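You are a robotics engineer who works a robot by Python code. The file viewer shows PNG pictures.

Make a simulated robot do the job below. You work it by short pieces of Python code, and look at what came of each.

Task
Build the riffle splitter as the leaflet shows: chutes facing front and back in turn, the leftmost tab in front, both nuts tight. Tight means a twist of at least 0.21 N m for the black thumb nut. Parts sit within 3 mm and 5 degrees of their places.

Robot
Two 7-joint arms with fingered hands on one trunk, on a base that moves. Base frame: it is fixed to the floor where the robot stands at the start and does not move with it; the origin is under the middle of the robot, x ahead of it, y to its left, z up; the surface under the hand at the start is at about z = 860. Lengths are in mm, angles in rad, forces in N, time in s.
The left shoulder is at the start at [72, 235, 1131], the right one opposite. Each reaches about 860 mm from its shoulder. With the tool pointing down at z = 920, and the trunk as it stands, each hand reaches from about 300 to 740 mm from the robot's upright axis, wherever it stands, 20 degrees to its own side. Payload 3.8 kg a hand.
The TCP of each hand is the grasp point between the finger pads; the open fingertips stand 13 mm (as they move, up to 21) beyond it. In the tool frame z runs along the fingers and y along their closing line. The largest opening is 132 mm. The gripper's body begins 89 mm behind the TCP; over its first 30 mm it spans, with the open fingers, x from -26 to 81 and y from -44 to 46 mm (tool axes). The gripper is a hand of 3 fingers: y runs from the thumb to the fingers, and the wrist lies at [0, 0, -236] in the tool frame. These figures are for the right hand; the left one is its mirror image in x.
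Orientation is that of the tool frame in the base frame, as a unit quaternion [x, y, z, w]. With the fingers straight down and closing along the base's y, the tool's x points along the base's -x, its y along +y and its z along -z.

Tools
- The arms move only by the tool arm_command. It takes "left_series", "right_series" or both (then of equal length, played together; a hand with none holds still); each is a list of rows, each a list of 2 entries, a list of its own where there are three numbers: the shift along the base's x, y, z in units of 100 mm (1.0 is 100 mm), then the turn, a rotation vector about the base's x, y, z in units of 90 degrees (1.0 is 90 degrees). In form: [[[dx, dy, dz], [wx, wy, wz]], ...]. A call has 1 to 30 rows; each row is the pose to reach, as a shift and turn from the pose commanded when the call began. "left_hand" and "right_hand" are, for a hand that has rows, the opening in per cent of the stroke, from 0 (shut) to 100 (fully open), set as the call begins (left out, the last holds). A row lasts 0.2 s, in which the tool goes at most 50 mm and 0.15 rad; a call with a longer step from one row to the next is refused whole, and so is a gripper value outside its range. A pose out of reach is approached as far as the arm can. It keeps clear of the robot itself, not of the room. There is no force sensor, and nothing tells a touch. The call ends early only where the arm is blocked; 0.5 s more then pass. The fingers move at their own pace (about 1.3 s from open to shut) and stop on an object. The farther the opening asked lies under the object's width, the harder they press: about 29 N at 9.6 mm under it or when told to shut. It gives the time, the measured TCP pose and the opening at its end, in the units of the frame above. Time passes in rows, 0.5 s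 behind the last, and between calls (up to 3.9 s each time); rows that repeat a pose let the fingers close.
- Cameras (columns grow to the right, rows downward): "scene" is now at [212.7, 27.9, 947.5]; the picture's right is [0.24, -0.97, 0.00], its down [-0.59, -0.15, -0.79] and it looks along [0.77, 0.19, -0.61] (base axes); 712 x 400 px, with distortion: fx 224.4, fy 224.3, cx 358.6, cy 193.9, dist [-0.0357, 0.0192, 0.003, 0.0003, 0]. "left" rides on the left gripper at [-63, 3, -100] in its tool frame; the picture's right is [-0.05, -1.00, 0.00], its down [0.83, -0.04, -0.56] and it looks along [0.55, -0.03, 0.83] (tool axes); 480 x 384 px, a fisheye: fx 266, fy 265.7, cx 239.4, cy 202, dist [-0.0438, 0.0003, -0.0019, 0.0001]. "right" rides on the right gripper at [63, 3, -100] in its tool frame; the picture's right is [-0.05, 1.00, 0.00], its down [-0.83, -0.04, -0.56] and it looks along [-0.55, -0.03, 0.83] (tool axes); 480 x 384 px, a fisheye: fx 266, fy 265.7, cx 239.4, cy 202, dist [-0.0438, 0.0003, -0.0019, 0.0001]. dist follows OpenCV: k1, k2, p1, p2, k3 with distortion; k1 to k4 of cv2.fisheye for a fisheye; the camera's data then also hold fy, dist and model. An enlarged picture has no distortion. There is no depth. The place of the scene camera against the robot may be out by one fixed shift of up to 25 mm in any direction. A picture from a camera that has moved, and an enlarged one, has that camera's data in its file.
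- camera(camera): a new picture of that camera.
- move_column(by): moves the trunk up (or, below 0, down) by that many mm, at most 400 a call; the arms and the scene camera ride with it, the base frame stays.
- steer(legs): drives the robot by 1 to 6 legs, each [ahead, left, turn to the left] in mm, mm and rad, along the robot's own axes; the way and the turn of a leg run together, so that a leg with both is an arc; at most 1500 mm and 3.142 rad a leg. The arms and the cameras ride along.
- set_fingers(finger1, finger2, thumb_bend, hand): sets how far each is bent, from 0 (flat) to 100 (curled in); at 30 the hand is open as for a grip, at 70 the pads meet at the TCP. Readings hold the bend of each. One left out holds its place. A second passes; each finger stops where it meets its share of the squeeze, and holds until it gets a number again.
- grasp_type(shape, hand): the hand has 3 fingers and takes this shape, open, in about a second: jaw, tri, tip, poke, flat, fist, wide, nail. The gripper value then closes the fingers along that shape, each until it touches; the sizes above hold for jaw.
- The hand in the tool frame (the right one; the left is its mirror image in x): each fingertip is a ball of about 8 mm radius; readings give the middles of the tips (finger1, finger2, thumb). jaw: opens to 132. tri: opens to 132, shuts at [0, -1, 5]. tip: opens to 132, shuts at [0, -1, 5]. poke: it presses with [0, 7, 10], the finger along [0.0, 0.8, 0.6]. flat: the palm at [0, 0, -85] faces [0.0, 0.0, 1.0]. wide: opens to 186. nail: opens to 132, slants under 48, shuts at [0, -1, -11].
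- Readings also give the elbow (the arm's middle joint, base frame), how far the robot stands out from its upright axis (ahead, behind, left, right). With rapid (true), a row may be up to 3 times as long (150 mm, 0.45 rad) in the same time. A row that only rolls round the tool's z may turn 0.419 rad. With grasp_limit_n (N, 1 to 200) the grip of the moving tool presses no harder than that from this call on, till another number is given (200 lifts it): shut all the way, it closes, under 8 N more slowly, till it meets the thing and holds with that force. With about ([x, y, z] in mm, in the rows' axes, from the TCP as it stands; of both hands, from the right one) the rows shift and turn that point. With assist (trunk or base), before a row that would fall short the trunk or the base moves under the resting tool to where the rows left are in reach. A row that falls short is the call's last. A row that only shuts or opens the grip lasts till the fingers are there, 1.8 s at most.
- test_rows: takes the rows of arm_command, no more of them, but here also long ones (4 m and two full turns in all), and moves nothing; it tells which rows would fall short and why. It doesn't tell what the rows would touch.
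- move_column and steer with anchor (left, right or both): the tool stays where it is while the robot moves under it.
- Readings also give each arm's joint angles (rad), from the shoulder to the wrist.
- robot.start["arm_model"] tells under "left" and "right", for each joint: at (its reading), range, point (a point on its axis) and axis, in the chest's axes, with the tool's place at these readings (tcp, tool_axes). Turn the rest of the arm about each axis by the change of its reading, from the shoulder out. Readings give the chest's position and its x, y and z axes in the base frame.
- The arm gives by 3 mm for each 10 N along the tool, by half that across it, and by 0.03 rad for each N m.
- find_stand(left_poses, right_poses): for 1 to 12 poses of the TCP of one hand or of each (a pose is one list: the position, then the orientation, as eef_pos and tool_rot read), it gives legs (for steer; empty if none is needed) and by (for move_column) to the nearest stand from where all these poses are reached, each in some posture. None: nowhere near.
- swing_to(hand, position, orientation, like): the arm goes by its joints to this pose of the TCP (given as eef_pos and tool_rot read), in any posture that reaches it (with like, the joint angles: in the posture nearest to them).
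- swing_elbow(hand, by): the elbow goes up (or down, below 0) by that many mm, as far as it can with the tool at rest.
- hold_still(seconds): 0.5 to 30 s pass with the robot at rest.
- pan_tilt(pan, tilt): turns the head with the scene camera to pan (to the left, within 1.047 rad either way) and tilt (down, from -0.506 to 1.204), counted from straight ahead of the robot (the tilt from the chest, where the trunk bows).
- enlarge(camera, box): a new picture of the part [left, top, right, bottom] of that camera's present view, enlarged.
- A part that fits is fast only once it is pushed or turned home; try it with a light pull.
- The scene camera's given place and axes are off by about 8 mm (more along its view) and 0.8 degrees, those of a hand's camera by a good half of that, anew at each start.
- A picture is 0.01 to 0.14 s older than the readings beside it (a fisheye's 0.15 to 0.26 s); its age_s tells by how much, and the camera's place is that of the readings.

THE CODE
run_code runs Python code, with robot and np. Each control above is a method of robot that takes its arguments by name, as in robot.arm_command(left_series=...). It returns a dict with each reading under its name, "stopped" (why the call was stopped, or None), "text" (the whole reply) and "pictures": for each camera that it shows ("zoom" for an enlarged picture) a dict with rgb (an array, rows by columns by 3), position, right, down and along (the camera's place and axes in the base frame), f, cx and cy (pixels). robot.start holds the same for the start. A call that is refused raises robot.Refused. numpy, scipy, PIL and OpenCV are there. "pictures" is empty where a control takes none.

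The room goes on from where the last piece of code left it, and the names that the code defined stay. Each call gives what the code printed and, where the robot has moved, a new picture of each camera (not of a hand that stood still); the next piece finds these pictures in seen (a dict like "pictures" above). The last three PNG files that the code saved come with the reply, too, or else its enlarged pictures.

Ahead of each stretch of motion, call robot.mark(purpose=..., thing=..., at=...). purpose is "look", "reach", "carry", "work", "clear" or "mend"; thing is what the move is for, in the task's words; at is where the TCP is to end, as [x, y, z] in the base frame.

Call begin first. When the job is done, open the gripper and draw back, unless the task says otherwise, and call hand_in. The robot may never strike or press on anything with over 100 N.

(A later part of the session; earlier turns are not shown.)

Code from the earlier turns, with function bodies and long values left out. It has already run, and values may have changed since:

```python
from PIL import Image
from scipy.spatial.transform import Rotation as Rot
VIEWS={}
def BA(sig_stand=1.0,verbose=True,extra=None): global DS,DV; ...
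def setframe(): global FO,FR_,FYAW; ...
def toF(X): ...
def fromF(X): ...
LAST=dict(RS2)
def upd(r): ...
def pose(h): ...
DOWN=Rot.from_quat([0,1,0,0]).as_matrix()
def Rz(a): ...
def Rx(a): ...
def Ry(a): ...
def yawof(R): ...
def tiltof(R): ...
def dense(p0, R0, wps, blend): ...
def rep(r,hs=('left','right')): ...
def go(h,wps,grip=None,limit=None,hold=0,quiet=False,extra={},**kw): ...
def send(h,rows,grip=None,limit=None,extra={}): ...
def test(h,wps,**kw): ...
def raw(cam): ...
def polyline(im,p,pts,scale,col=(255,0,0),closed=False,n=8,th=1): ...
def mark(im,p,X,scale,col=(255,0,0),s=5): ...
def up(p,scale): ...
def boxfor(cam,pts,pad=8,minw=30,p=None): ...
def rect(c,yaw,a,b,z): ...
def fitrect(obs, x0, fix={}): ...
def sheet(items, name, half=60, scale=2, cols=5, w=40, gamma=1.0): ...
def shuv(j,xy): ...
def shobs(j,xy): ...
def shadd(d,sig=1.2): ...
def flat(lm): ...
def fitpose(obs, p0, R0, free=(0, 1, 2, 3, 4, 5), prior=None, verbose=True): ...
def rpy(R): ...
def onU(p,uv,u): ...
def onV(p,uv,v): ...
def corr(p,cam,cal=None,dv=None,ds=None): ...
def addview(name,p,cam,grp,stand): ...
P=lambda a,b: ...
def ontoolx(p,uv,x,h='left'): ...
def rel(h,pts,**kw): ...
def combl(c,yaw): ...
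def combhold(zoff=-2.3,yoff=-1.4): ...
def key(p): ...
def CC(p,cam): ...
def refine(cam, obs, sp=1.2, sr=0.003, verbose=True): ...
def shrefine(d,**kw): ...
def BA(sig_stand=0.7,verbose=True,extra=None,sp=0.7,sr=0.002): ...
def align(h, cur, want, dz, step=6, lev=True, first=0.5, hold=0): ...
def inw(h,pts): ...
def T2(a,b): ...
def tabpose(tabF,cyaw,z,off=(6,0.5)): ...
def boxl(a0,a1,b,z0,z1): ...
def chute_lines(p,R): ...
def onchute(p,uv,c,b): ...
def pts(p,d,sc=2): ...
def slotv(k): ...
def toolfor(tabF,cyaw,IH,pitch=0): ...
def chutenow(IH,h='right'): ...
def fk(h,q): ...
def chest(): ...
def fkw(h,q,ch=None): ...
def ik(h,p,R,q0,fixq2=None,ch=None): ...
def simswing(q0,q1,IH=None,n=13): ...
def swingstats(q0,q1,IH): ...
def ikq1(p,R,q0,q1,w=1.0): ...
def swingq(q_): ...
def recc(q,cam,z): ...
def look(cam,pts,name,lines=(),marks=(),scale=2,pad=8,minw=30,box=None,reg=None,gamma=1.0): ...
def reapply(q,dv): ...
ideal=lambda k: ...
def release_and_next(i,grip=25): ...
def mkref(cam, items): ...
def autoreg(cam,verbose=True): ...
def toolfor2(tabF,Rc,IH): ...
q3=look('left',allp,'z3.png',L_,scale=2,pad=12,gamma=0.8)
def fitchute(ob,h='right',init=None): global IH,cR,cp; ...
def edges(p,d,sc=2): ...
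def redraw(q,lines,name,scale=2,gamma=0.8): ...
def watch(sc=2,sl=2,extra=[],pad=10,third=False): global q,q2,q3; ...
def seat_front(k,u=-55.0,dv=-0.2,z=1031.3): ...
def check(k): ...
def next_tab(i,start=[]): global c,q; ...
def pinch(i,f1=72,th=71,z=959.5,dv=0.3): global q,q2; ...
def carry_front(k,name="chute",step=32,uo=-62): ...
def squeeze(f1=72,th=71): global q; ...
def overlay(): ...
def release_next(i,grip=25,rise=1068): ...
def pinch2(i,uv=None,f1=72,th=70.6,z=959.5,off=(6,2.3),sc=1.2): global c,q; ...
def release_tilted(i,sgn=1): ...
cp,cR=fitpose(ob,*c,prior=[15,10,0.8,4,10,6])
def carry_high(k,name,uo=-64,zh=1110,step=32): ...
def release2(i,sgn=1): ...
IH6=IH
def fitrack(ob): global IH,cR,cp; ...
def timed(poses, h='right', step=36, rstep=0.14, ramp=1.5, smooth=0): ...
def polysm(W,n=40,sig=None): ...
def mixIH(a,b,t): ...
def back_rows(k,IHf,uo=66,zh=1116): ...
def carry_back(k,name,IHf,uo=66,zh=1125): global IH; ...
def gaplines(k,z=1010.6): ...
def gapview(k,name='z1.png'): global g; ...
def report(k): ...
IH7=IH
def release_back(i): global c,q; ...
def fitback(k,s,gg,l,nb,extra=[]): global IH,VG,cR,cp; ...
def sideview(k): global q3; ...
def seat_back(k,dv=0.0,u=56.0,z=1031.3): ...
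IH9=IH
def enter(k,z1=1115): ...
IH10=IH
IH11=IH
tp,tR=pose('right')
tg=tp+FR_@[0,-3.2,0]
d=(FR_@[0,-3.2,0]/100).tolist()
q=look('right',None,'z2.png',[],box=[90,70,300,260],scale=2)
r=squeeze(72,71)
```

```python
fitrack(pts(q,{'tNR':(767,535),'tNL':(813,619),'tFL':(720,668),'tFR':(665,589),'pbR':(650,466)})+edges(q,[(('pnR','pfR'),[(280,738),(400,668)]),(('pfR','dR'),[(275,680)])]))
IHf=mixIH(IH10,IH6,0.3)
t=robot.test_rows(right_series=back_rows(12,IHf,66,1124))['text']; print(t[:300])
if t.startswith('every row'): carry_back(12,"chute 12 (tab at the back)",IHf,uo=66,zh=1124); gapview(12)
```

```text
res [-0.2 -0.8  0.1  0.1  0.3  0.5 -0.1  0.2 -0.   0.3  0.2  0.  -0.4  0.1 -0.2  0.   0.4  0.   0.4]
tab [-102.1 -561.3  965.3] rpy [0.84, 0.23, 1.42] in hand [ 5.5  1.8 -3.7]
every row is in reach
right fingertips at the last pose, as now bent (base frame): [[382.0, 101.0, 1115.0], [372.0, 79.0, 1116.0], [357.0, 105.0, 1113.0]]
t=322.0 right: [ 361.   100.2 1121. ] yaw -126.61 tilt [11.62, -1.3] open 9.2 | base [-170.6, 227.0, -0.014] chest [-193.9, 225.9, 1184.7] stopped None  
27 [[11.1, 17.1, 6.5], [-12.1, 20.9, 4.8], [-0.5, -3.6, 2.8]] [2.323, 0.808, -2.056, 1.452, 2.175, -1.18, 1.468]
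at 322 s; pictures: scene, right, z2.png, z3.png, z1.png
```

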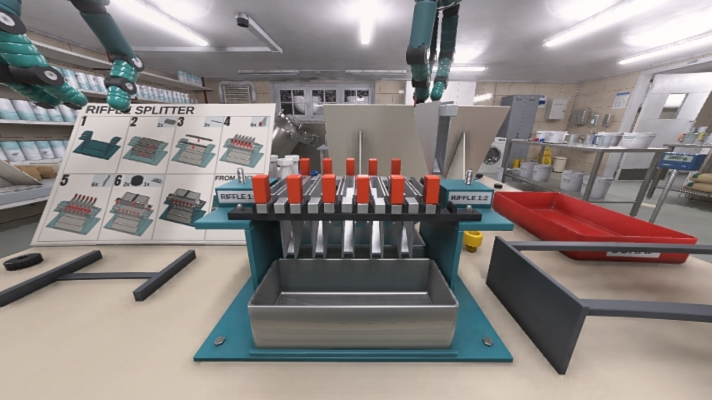

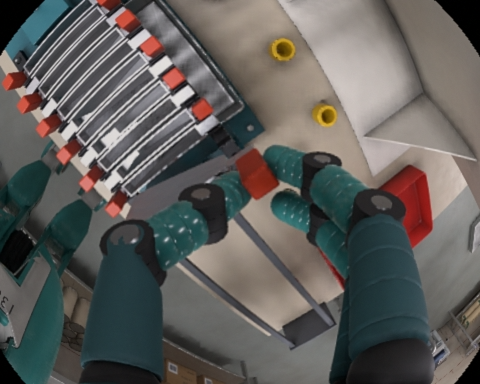

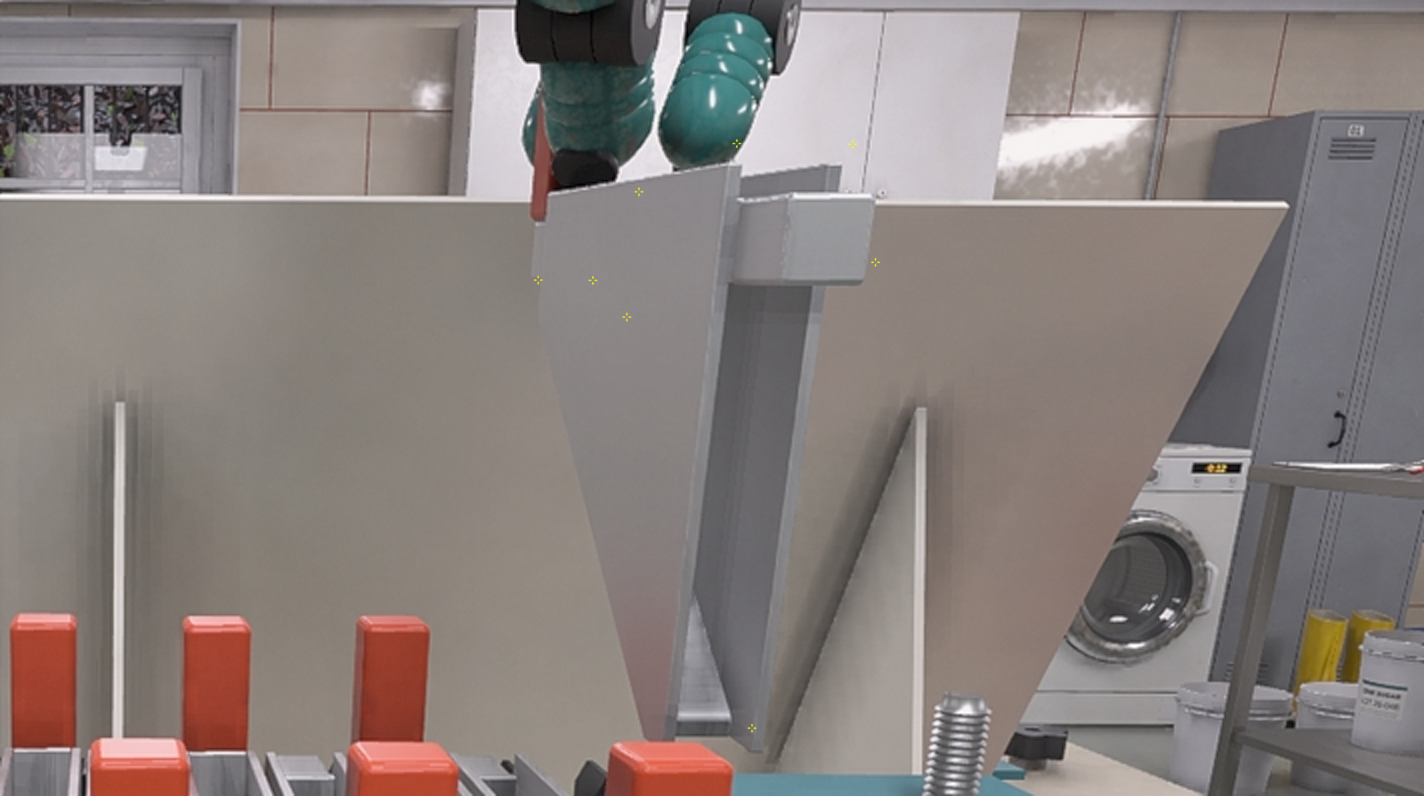

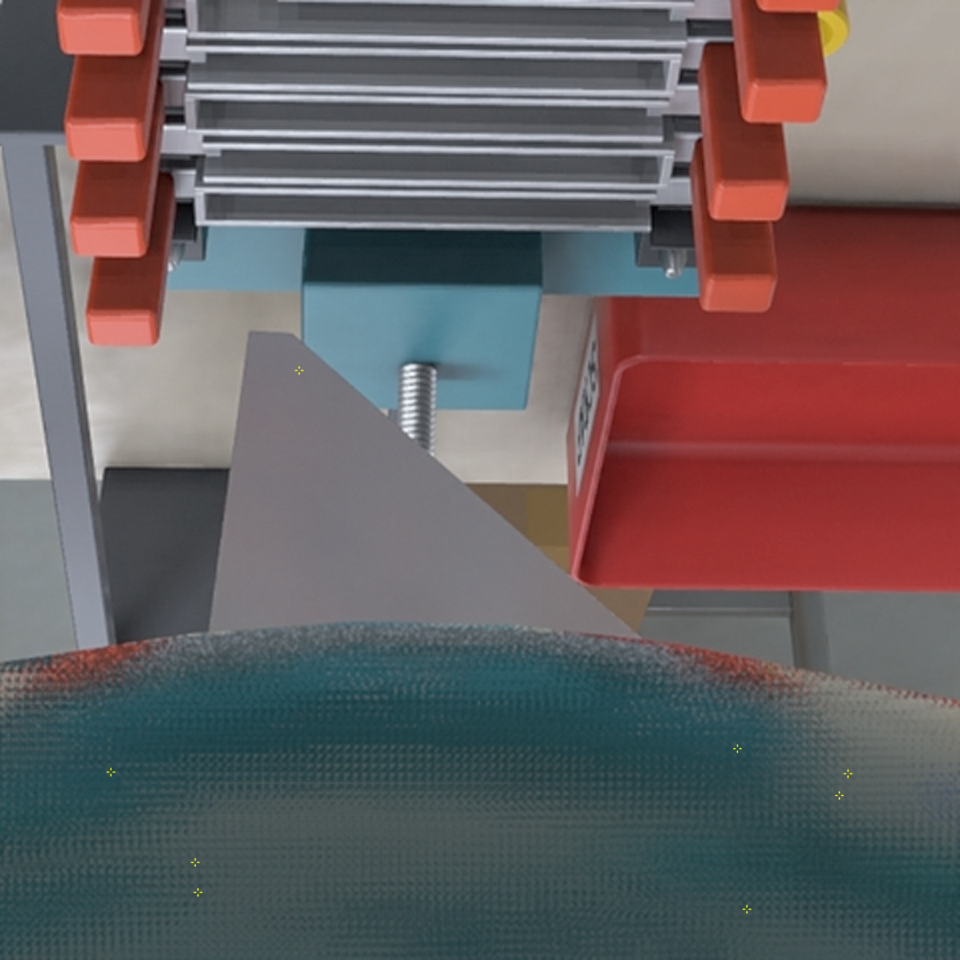

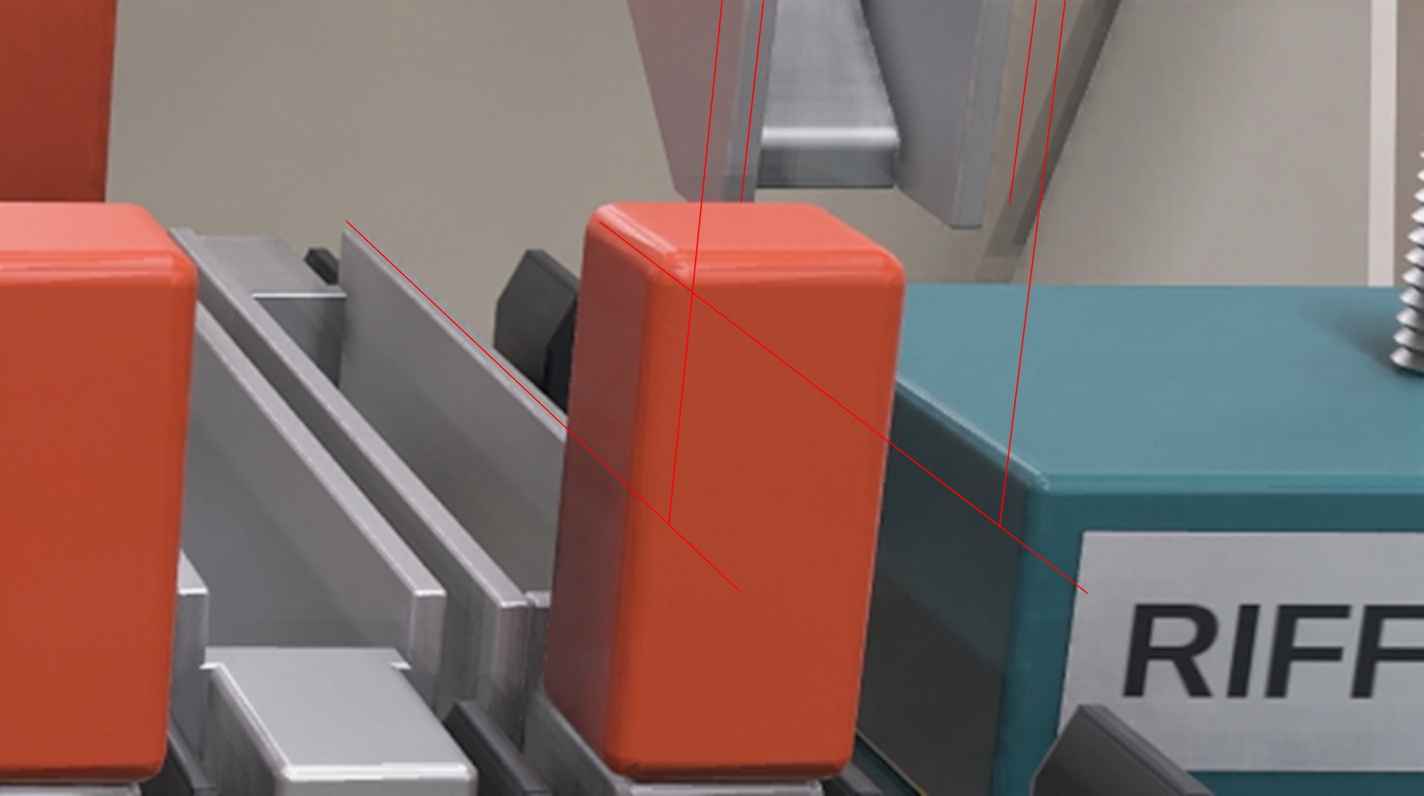

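```python
fitback(12,{'flTR':(791,195),'flTL':(876,196),'flBR':(781,284),'flBL':(863,284),'pfR':(728,165),'pfL':(841,164),'dL':(763,751),'pnR':(549,195),'pbR':(538,322)},{'dL':(980,227),'dnR':(674,187)},
 {'dR':(249,332),'dnR':(294,334)},[(11,1,(498,604))],edges(q3,[(('pfR','dR'),[(211,615)]),(('pbR','dnR'),[(620,617)])]))
```

```text
res [-0.4 -0.2 -0.4 -0.5 -0.5 -0.2 -0.3 -0.6 -0.8 -0.4 -0.5 -0.7  0.7 -0.3 -0.5 -0.3 -0.5 -0.6  0.7 -0.4  0.4  0.1  1.7  0.9  1.5  0.9  0.3 -1. ]
tab [  62.1  -85.8 1126.8] rpy [0.56, 2.46, -179.86] in hand [ 7.2  6.2 -4.1]
slot -87.6 {'deep': [-32.4, -86.5, 1026.7], 'far top': [-35.5, -85.8, 1101.6], 'near': [52.9, -85.8, 1085.1]}
dv 0.48 neighbours off [-1.9] gap middle -89.46
at 322 s; pictures: none, as the robot has not moved
```

```python
VG=-89.5; enter(12,z1=1118)
```

```text
t=323.7 right: [ 360.6   96.2 1090.8] yaw -126.72 tilt [9.35, -0.55] open 9.2 | base [-170.6, 227.0, -0.014] chest [-194.1, 226.2, 1184.7] stopped None  
[[11.1, 17.1, 6.5], [-12.1, 20.9, 4.8], [-0.5, -3.6, 2.8]]
predicted tab [  62.4  -89.4 1096.3] [-0.0, 0.08, -179.93]
at 324 s; pictures: scene, right, z1.png, z3.png
```

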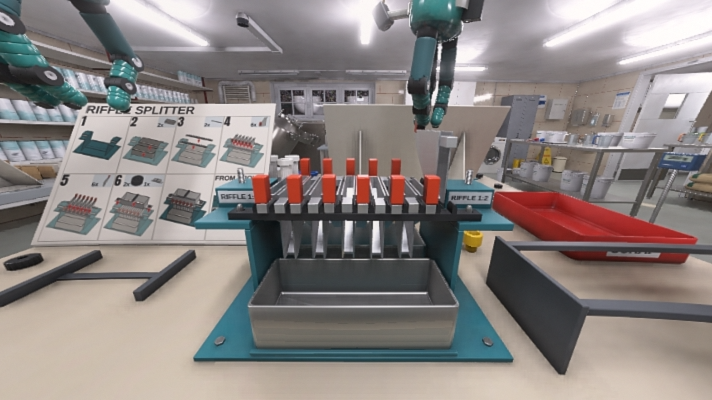

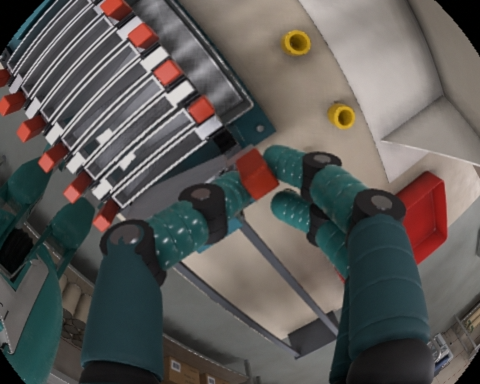

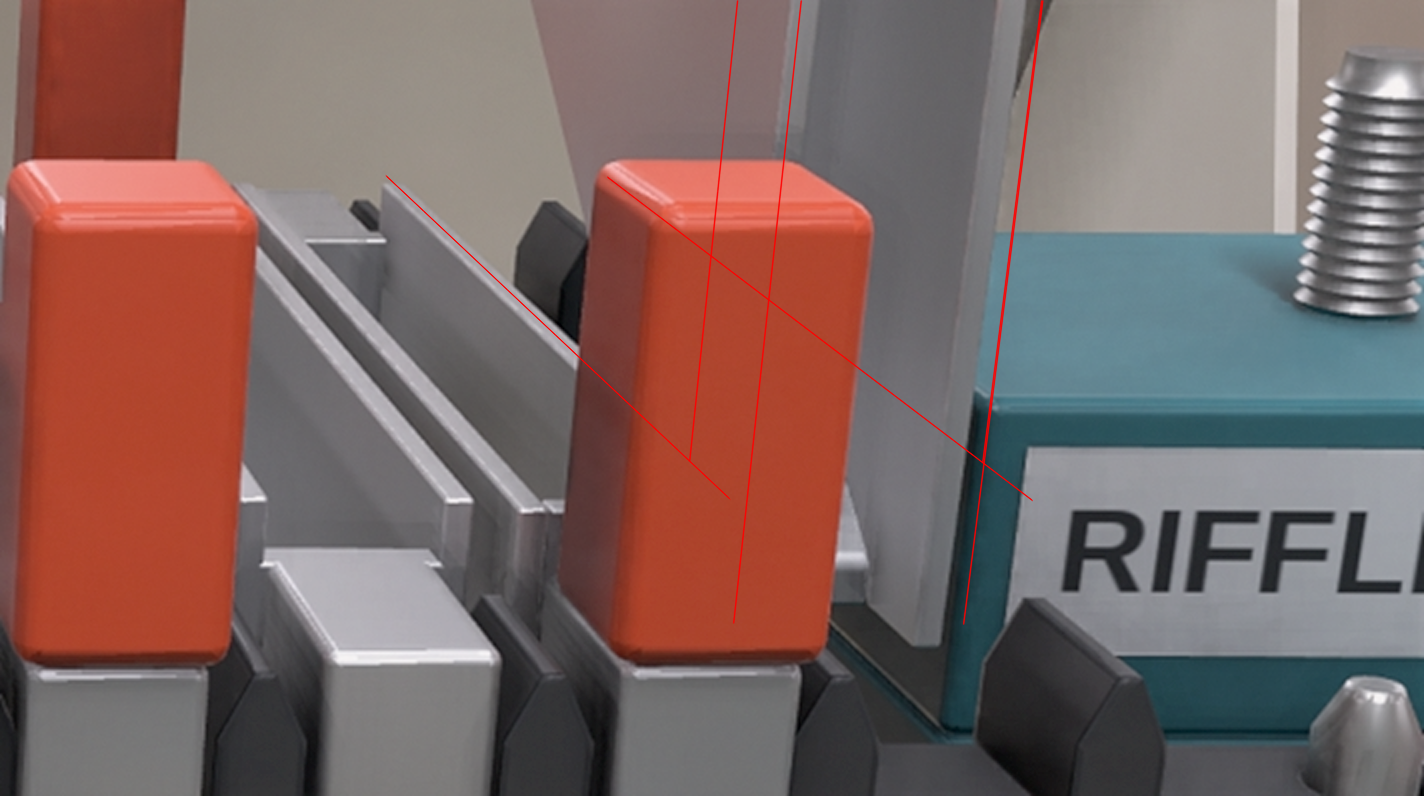

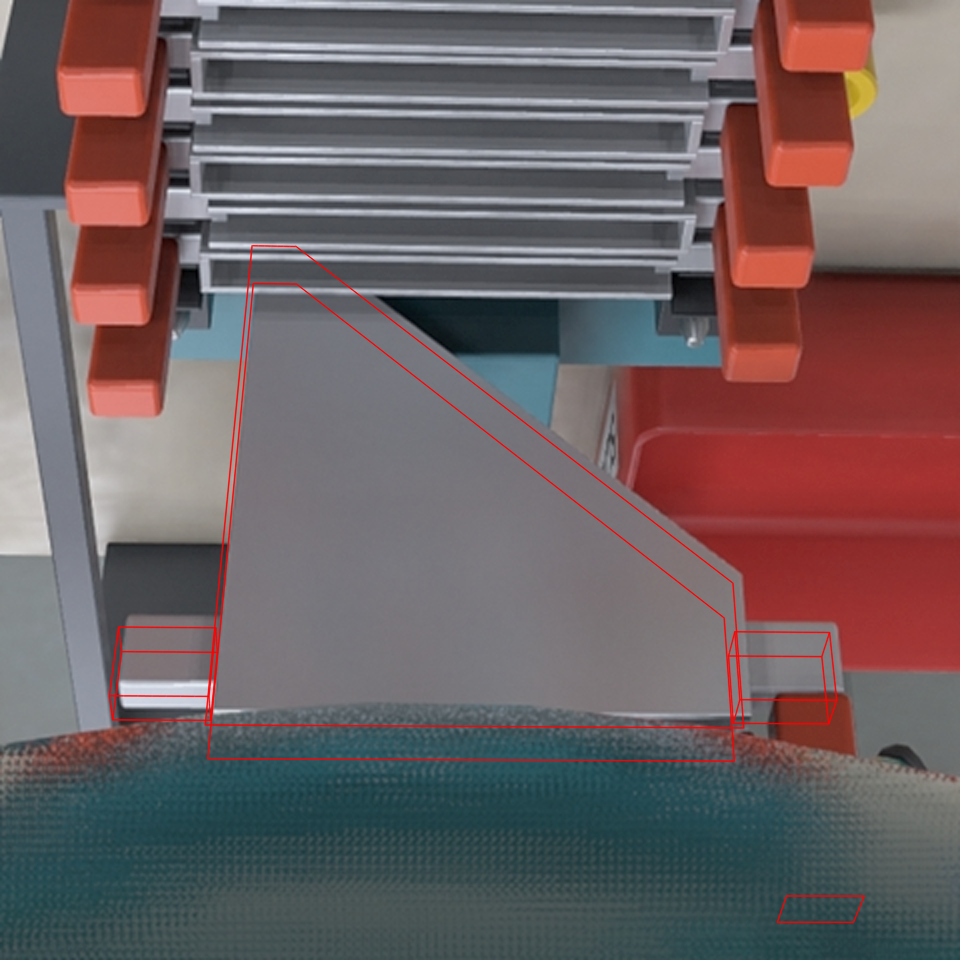

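```python
seat_back(12,dv=0,u=54.5,z=1032.5)
```

```text
t=325.8 right: [ 353.4   98.2 1026. ] yaw -127.23 tilt [9.14, -0.44] open 9.2 | base [-170.6, 227.0, -0.014] chest [-194.3, 226.3, 1184.7] stopped None  
[[11.1, 17.1, 6.5], [-12.1, 20.9, 4.8], [-0.3, -3.7, 1.9]]
at 326 s; pictures: scene, right, z1.png
```

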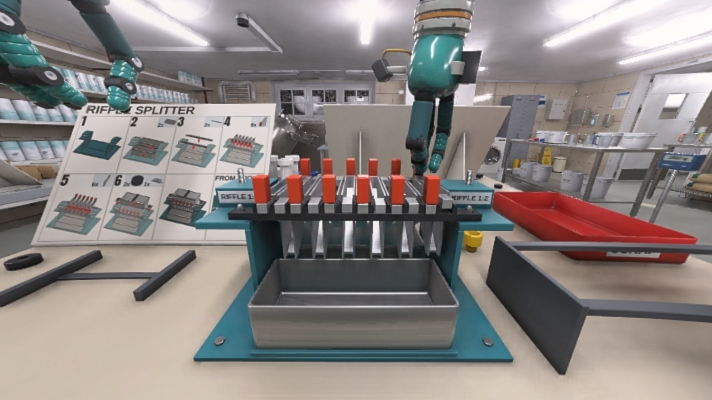

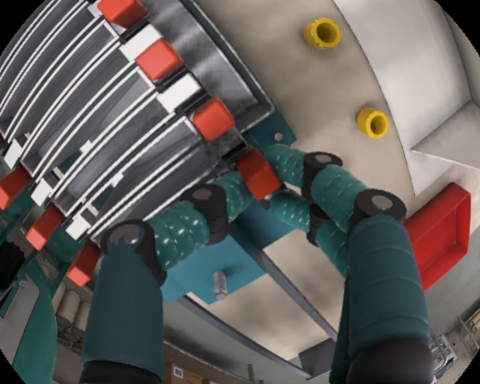

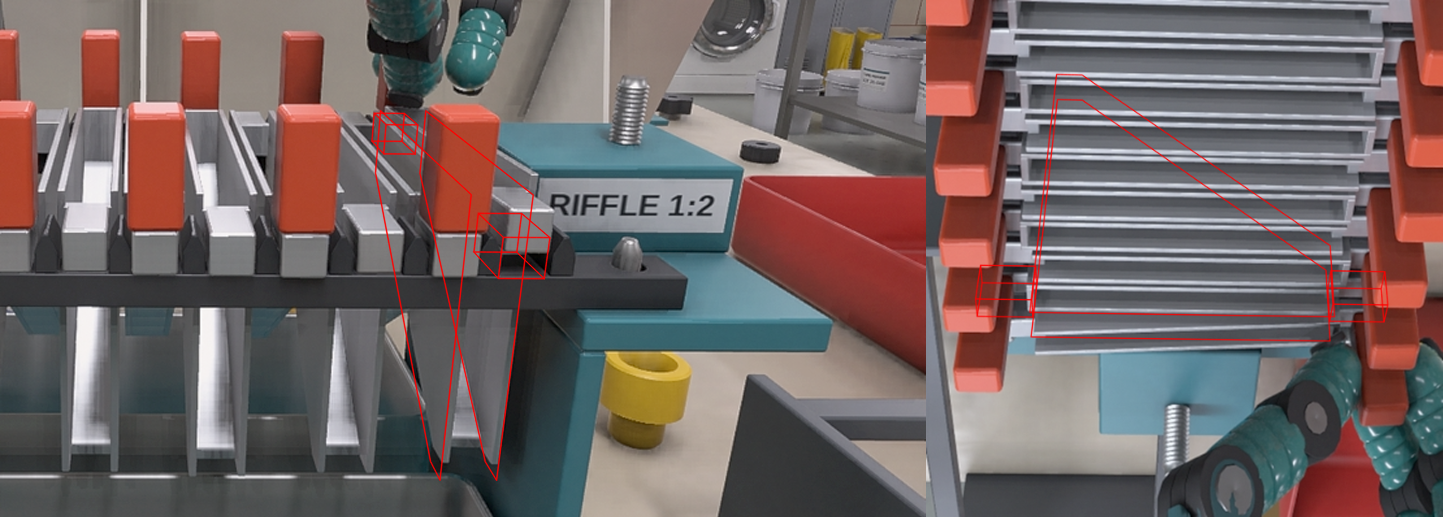

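```python
g=look('scene',[fromF([-58,slotv(12)+s,z]) for s in (-20,20) for z in (985,1030)],'z1.png',[],scale=2,pad=4,gamma=0.6)
watch()
```

```text
at 326 s; pictures: z1.png, z2.png, z3.png
```

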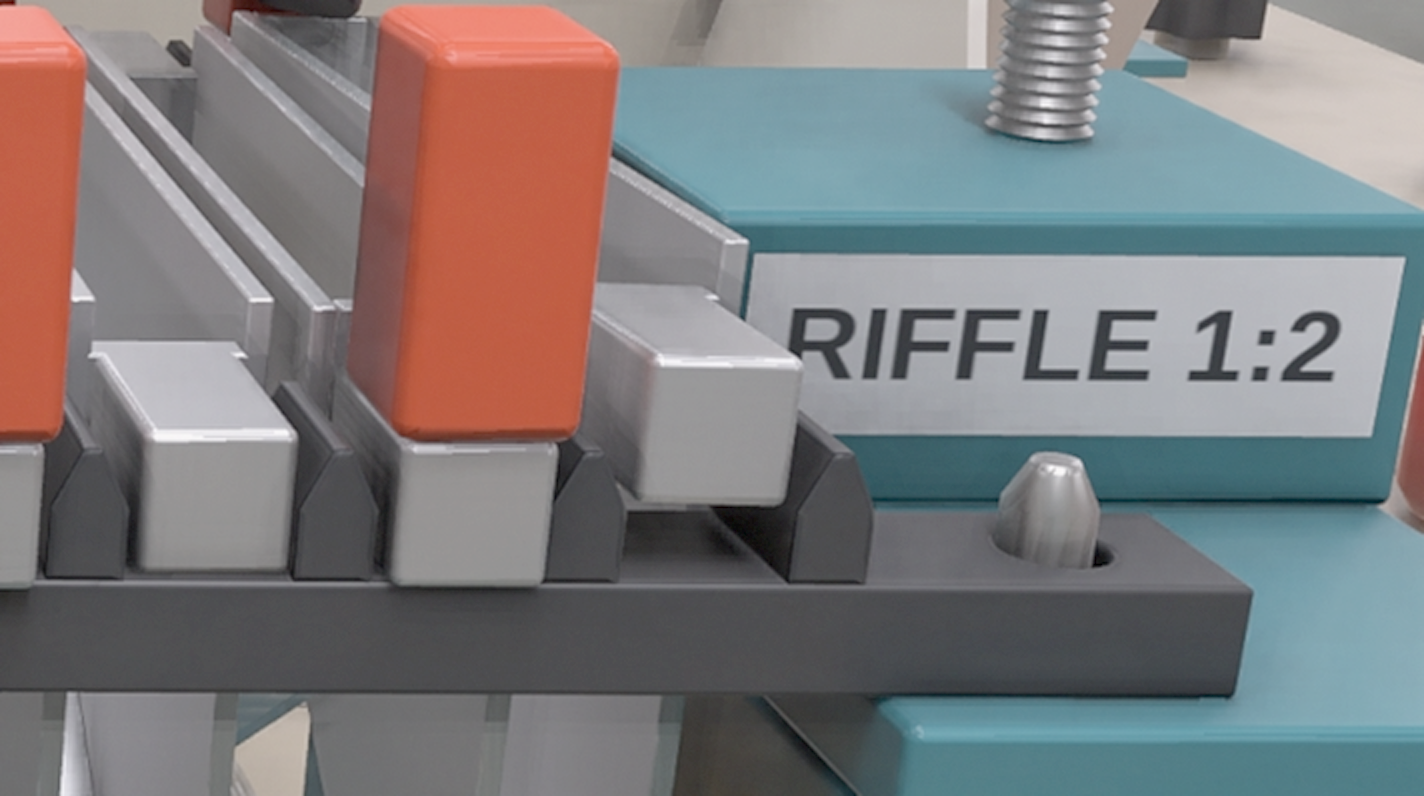

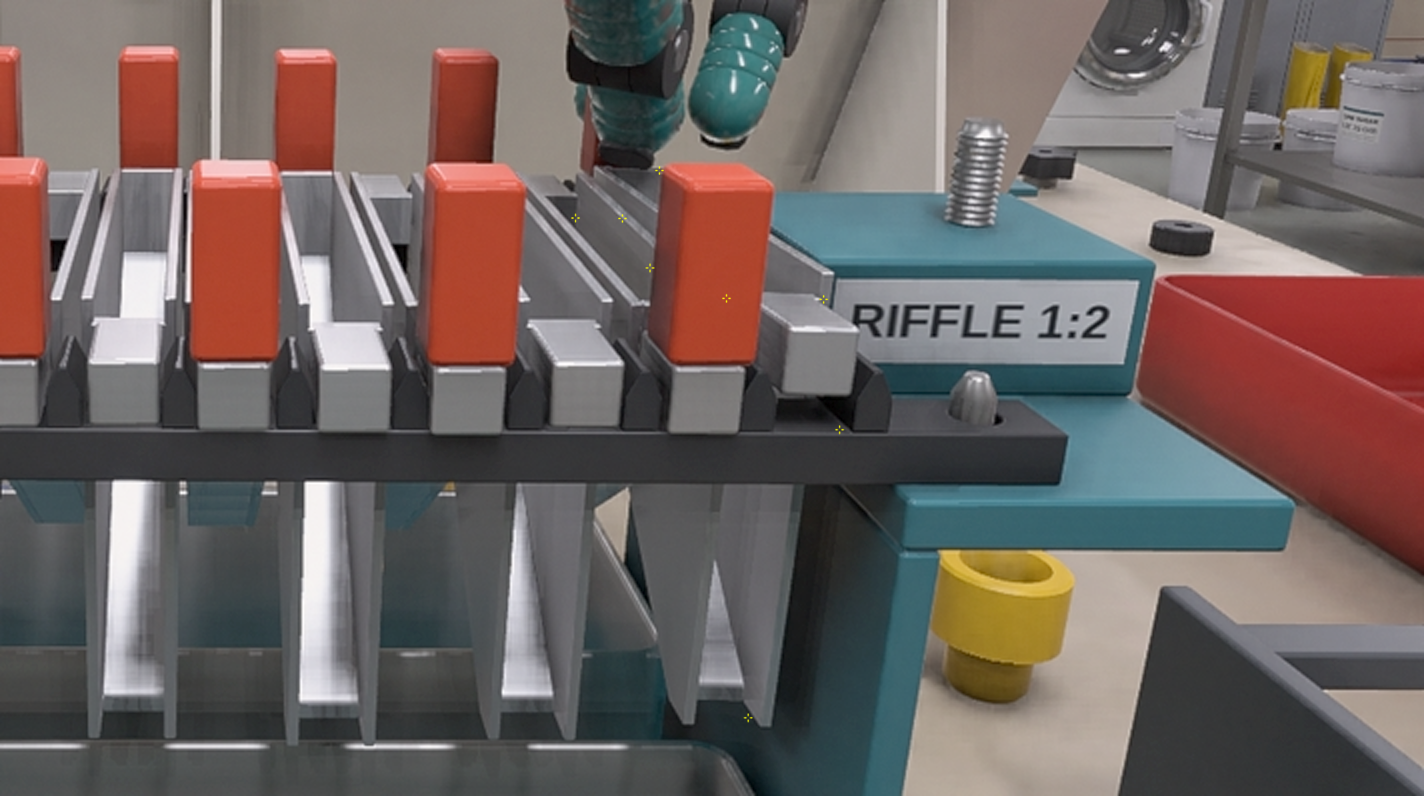

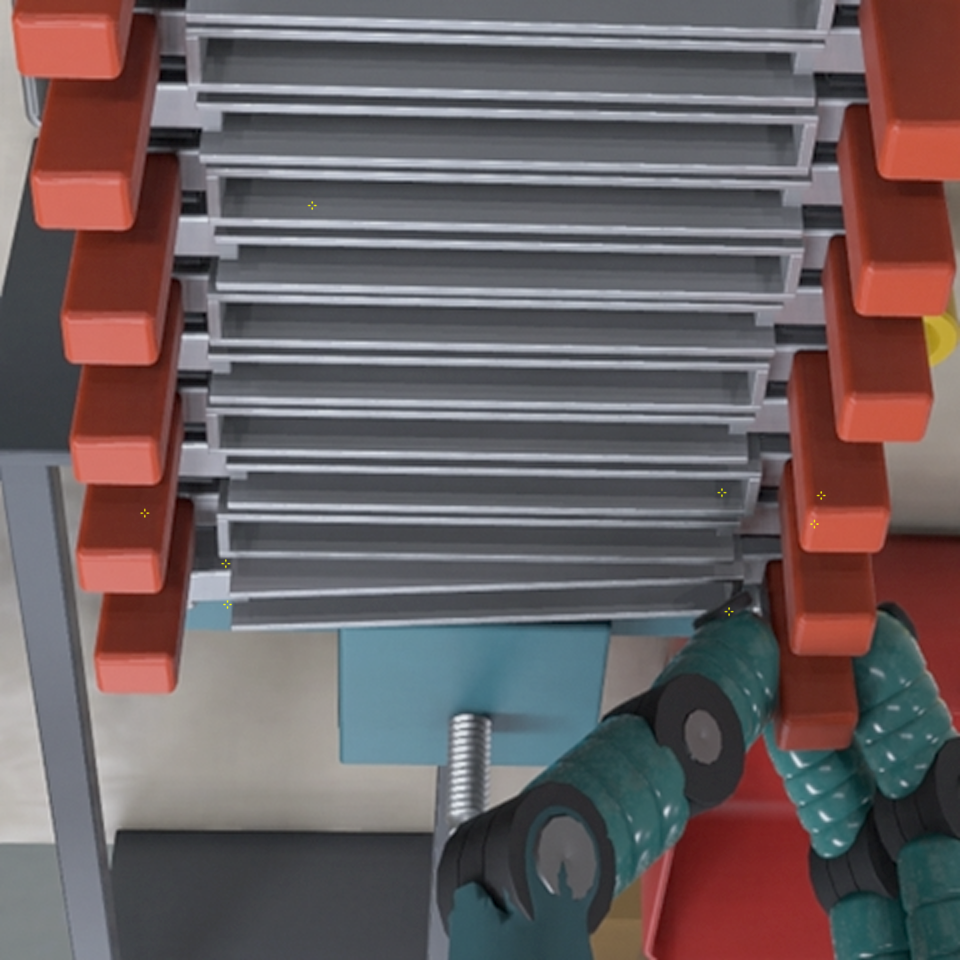

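```python
tp,tR=pose('right'); piv=fromF([58,-89,996.5]); dR_=FR_@Rz(-0.35)@Ry(-2.5)@FR_.T
print(toF(piv+dR_@(fromF([-59,-89.5,1001])-piv)))
r=go('right',[(piv+dR_@(tp-piv)+[0,0,-0.3],dR_@tR)],step=6,rstep=0.03); print(r['right_fingertips']); check(12)
```

```text
[-59.1 -88.8 995.9]
t=326.7 right: [ 351.3   97.3 1025.3] yaw -127.13 tilt [11.52, -0.64] open 9.2 | base [-170.6, 227.0, -0.014] chest [-194.2, 226.3, 1184.7] stopped None  
[[11.7, 16.8, 8.5], [-12.1, 20.9, 4.8], [0.2, -2.2, 1.8]]
at 327 s; pictures: scene, z1.png
```

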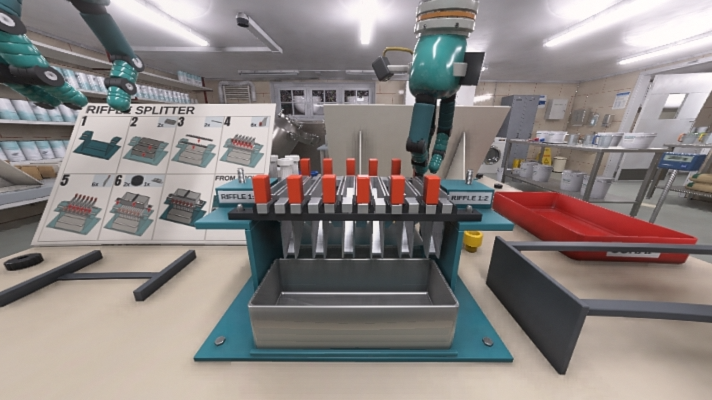

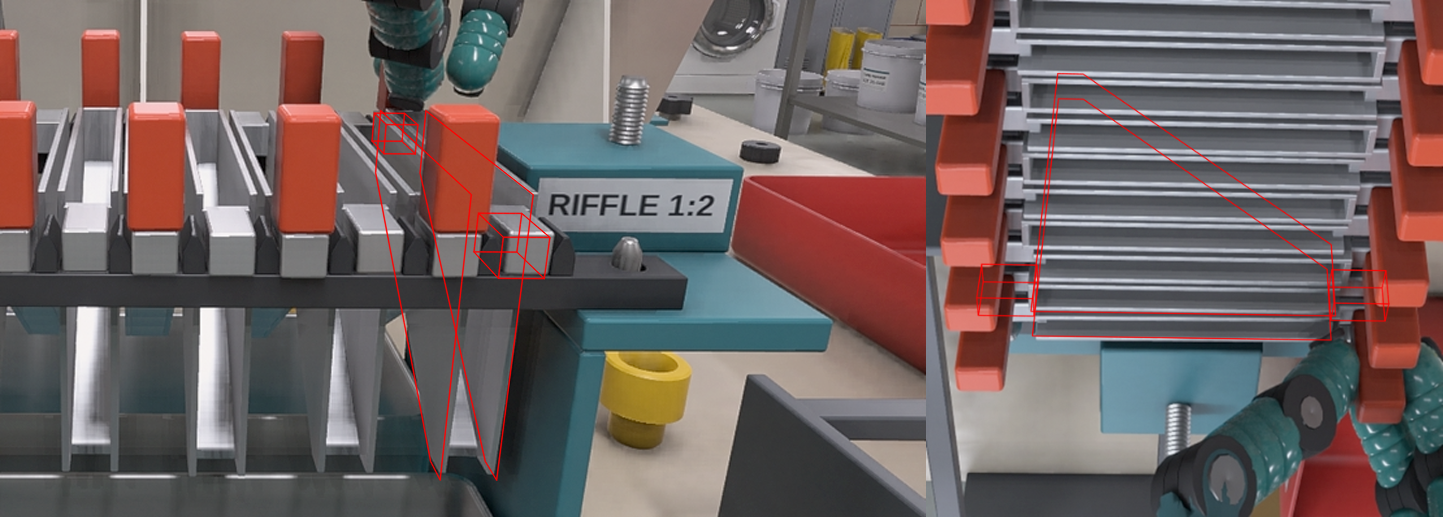

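```python
tp,tR=pose('right'); robot.mark(purpose="clear", thing="chute 12", at=[250.,20.,1120.])
r=upd(robot.set_fingers(finger1=59,hand='right')); print(r['right_fingertips'])
tp,tR=pose('right'); f=toF(tp); y0=yawof(tR); tiltv=Rot.from_matrix(tR@(Rz(y0)@DOWN).T).as_rotvec(); e=toF([270,20,1120]); dy=(20-y0)%360
W=[[f[0],f[1],f[2],0,1],[f[0]-2,f[1],f[2]+12,0,1],[f[0]-2,f[1],1060,0,1],[f[0]-10,f[1]-10,1085,0.15*dy,0.7],[e[0],e[1],e[2],dy,0]]
rows=timed([(fromF(d[:3]),Rot.from_rotvec(tiltv*d[4]).as_matrix()@Rz(y0+d[3])@DOWN) for d in polysm(W)],step=42,rstep=0.147,ramp=1.5)
rows=[[(np.array(rows[0][0])*0.3).tolist(),[0,0,0]]]+rows
print(len(rows),robot.test_rows(right_series=rows)['text'][:100])
r=send('right',rows,grip=36); rep(r,('right',)); print(r['right_joint angles'],r['stands out'])
autoreg('scene',False); autoreg('left',False)
a=look('scene',[fromF([-60,s,z]) for s in (-125,125) for z in (930,1040)],'z1.png',[],scale=2,pad=4,gamma=0.8)
b=look('left',[fromF([u,s,z]) for s in (-110,110) for u in (-62,62) for z in (1000,1032)],'z2.png',[],scale=2,pad=4,gamma=0.8)
```

```text
[[12.0, 25.8, 7.3], [-12.1, 20.9, 4.8], [-0.2, -4.8, 5.0]]
21 every row is in reach
right fingertips at the last pose, as now bent (base frame): [[253.0, 40.0, 11
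t=332.6 right: [ 271.5   22.5 1117.8] yaw 19.92 tilt [1.31, 0.46] open 47.1 | base [-170.6, 227.0, -0.014] chest [-194.1, 226.2, 1184.7] stopped None  
[2.108, 1.169, -1.705, 1.731, 2.053, -1.468, -1.03] [571.0, 280.0, 500.0, 494.0]
at 333 s; pictures: scene, right, z1.png, z2.png
```

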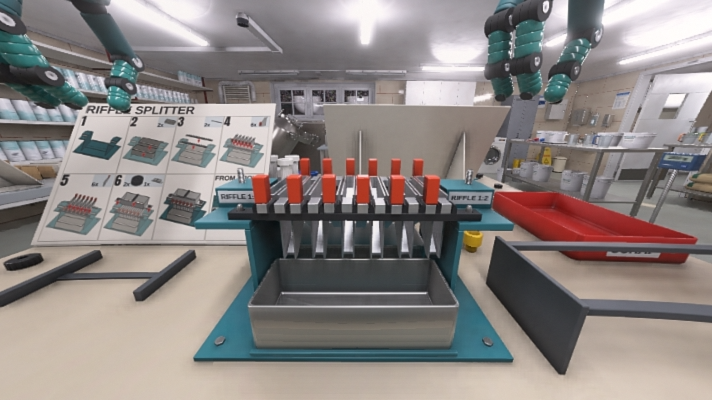

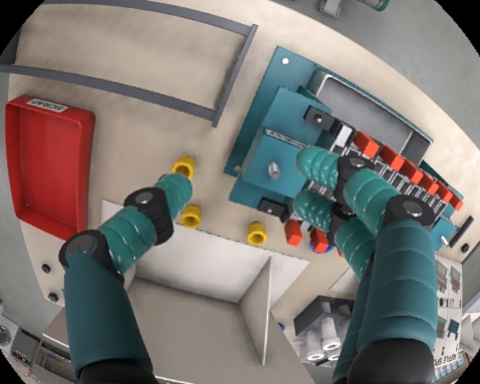

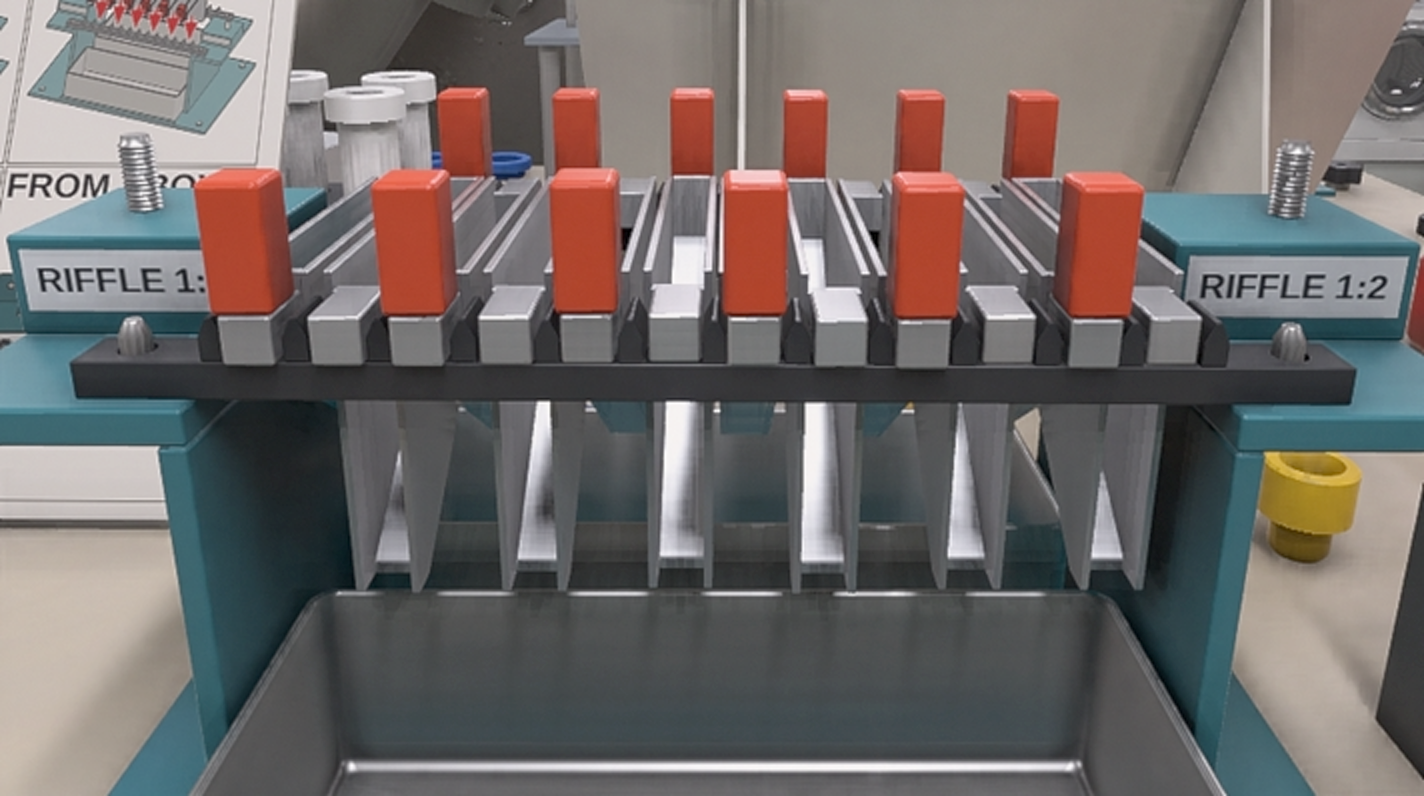

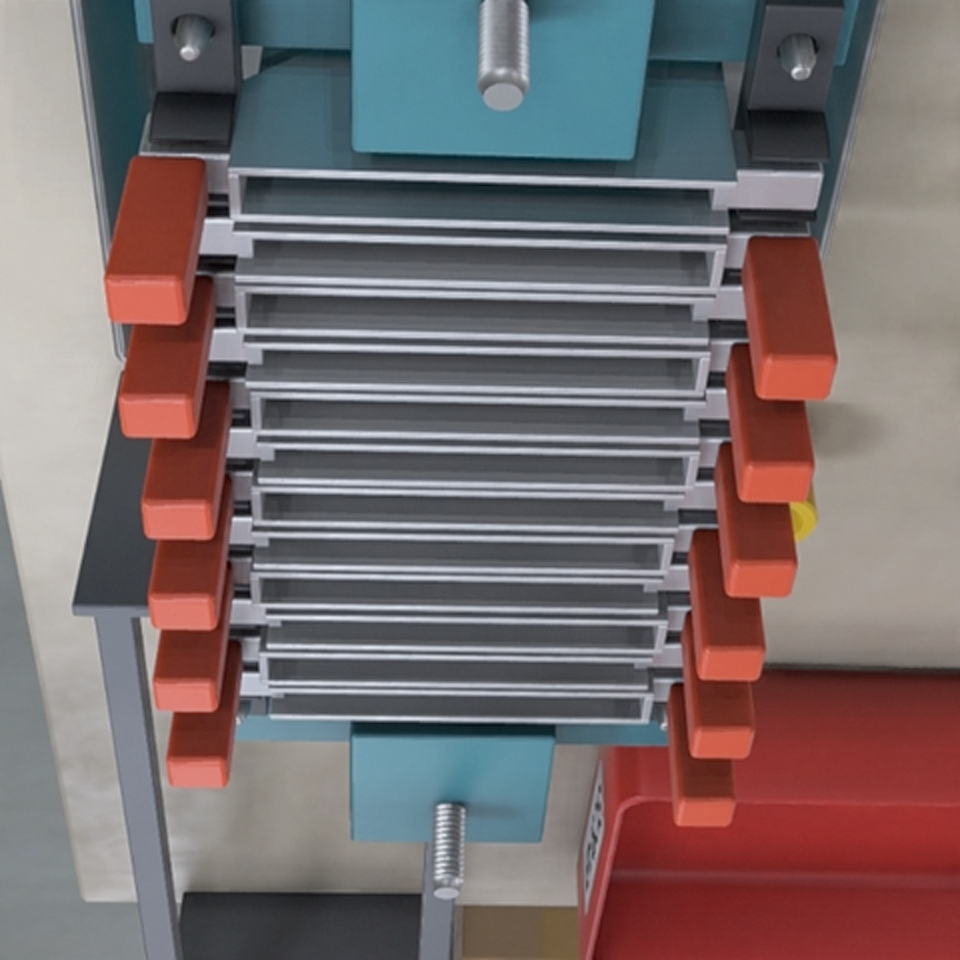

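```python
a=look('scene',None,'z1.png',[],box=[98,172,218,240],scale=2,gamma=1.2)
b=look('left',None,'z2.png',[],box=[325,20,425,205],scale=2,gamma=1.2)
Image.fromarray(np.rot90(b['im'],1).copy()).save('z2.png')
print([k for k in VIEWS.keys()][:80])
```

```text
['L0', 'L1', 'R0', 'R1', 'S0', 'S1', 'S2', 'Z3', 'zL_fr', 'zL_pan', 'zR_fr', 'zS_fr', 'zS_pan', 'L2', 'R2', 'zL_comb', 'L3a', 'L3b', 'S5a', 'L4a', 'sh1', 'sh2', 'sh3', 'sh4', 'sh5', 'sh6', 'sh7', 'sh8', 'sh9', 'sh10', 'sh11', 'sh12', 'sh13', 'sh14', 'sh15', 'sh16', 'sh17', 'sh18', 'S5b', 'S5c', 'S5d', 'S5e', 'S5f', 'L5a', 'sh19', 'sh20', 'sh21', 'sh22', 'sh23', 'sh24', 'sh25', 'sh26', 'sh27', 'S6a', 'S6b', 'L6a', 'L7a', 'S8a', 'R8a', 'S9a', 'L9a', 'sh28', 'sh29', 'sh30', 'sh31', 'sh32', 'sh33', 'sh34', 'sh35', 'sh36', 'sh37', 'sh38', 'sh39', 'sh40', 'S9b', 'S9c', 'S9d', 'S9e', 'S9f', 'L10a']
at 333 s; pictures: z1.png, z2.png
```

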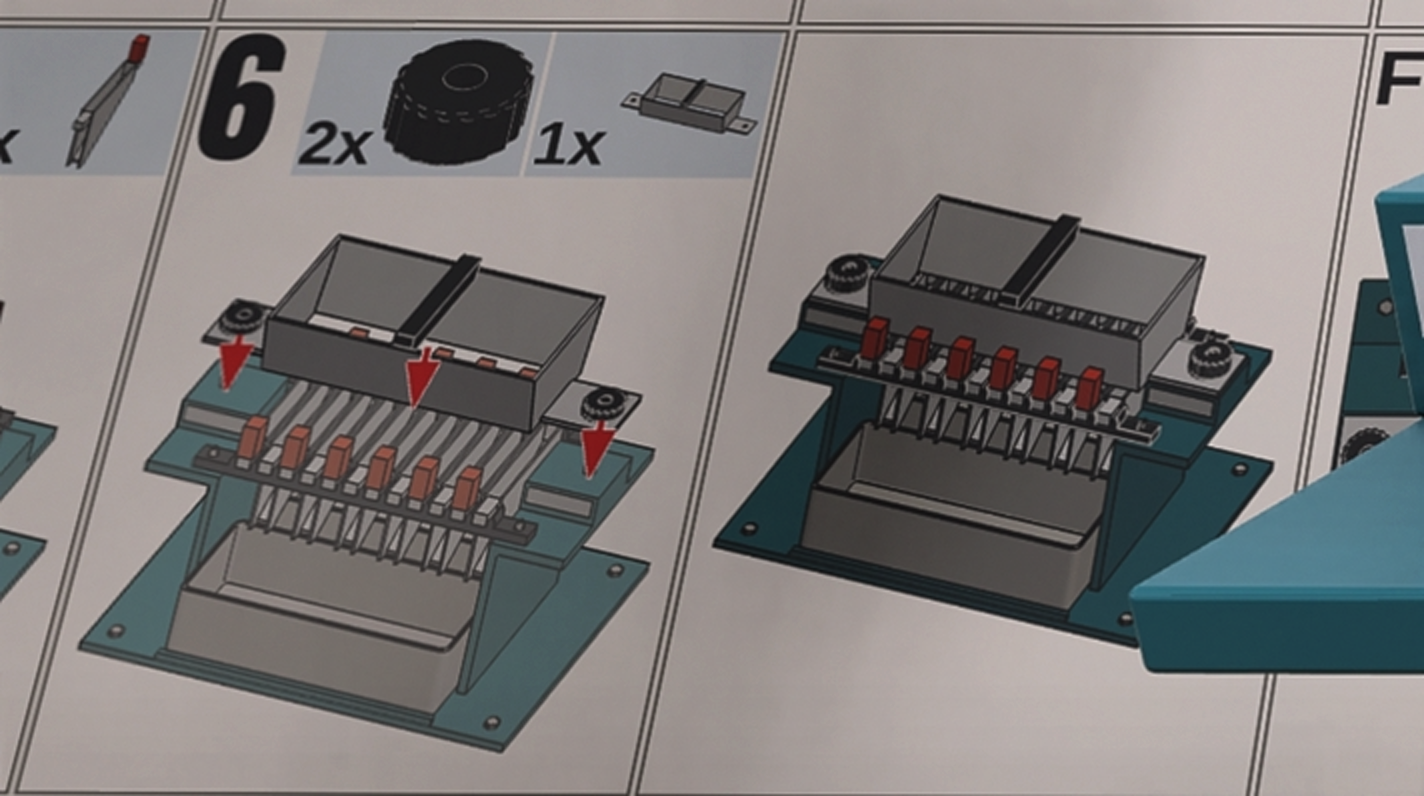

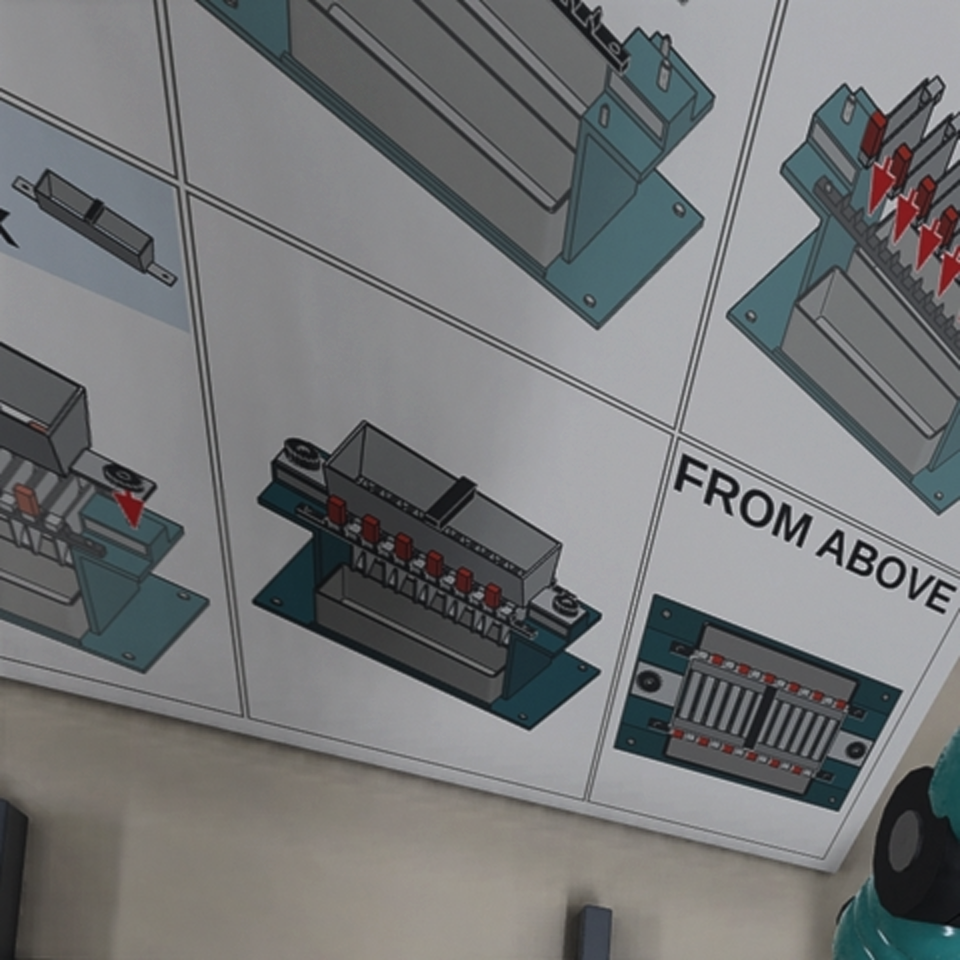

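```python
robot.mark(purpose="reach", thing="black thumb nut at the right end of the bench", at=[809.,-386.,868.])
r=upd(robot.steer(legs=[[0,-700,0],[0,-560,1.49],[30,-490,0]])); rep(r); print(r['text'][:200])
print(DS)
```

```text
t=348.8 left: [ 420.5 -328.8 1108.3] yaw 173.69 tilt [-0.31, 0.71] open 35.2 | right: [ 867.5 -402.4 1117.4] yaw 108.55 tilt [-0.44, 1.16] open 47.1 | base [654.4, -838.8, 1.531] chest [652.0, -863.2, 1185.5] stopped None {'cut short': 'leg 2'} 
time_s: 348.8
left_eef_pos: [420.5, -328.8, 1108.3]
left_tool_rot: [0.998, -0.055, -0.003, -0.006]
left_opening: 35.2
left_shape: jaw
left_bend: [60.0, 60.0, 59.0]
left_fingertips: [[-12.4, 25.5, 5.4]
{0: array([-0.1,  0.1,  0. ]), 1: array([-0. ,  0.2, -0. ]), 2: array([ 0.3, -0.4, -0. ]), 5: array([-0.2,  0.1,  0. ])}
at 349 s; pictures: scene, right, left
```

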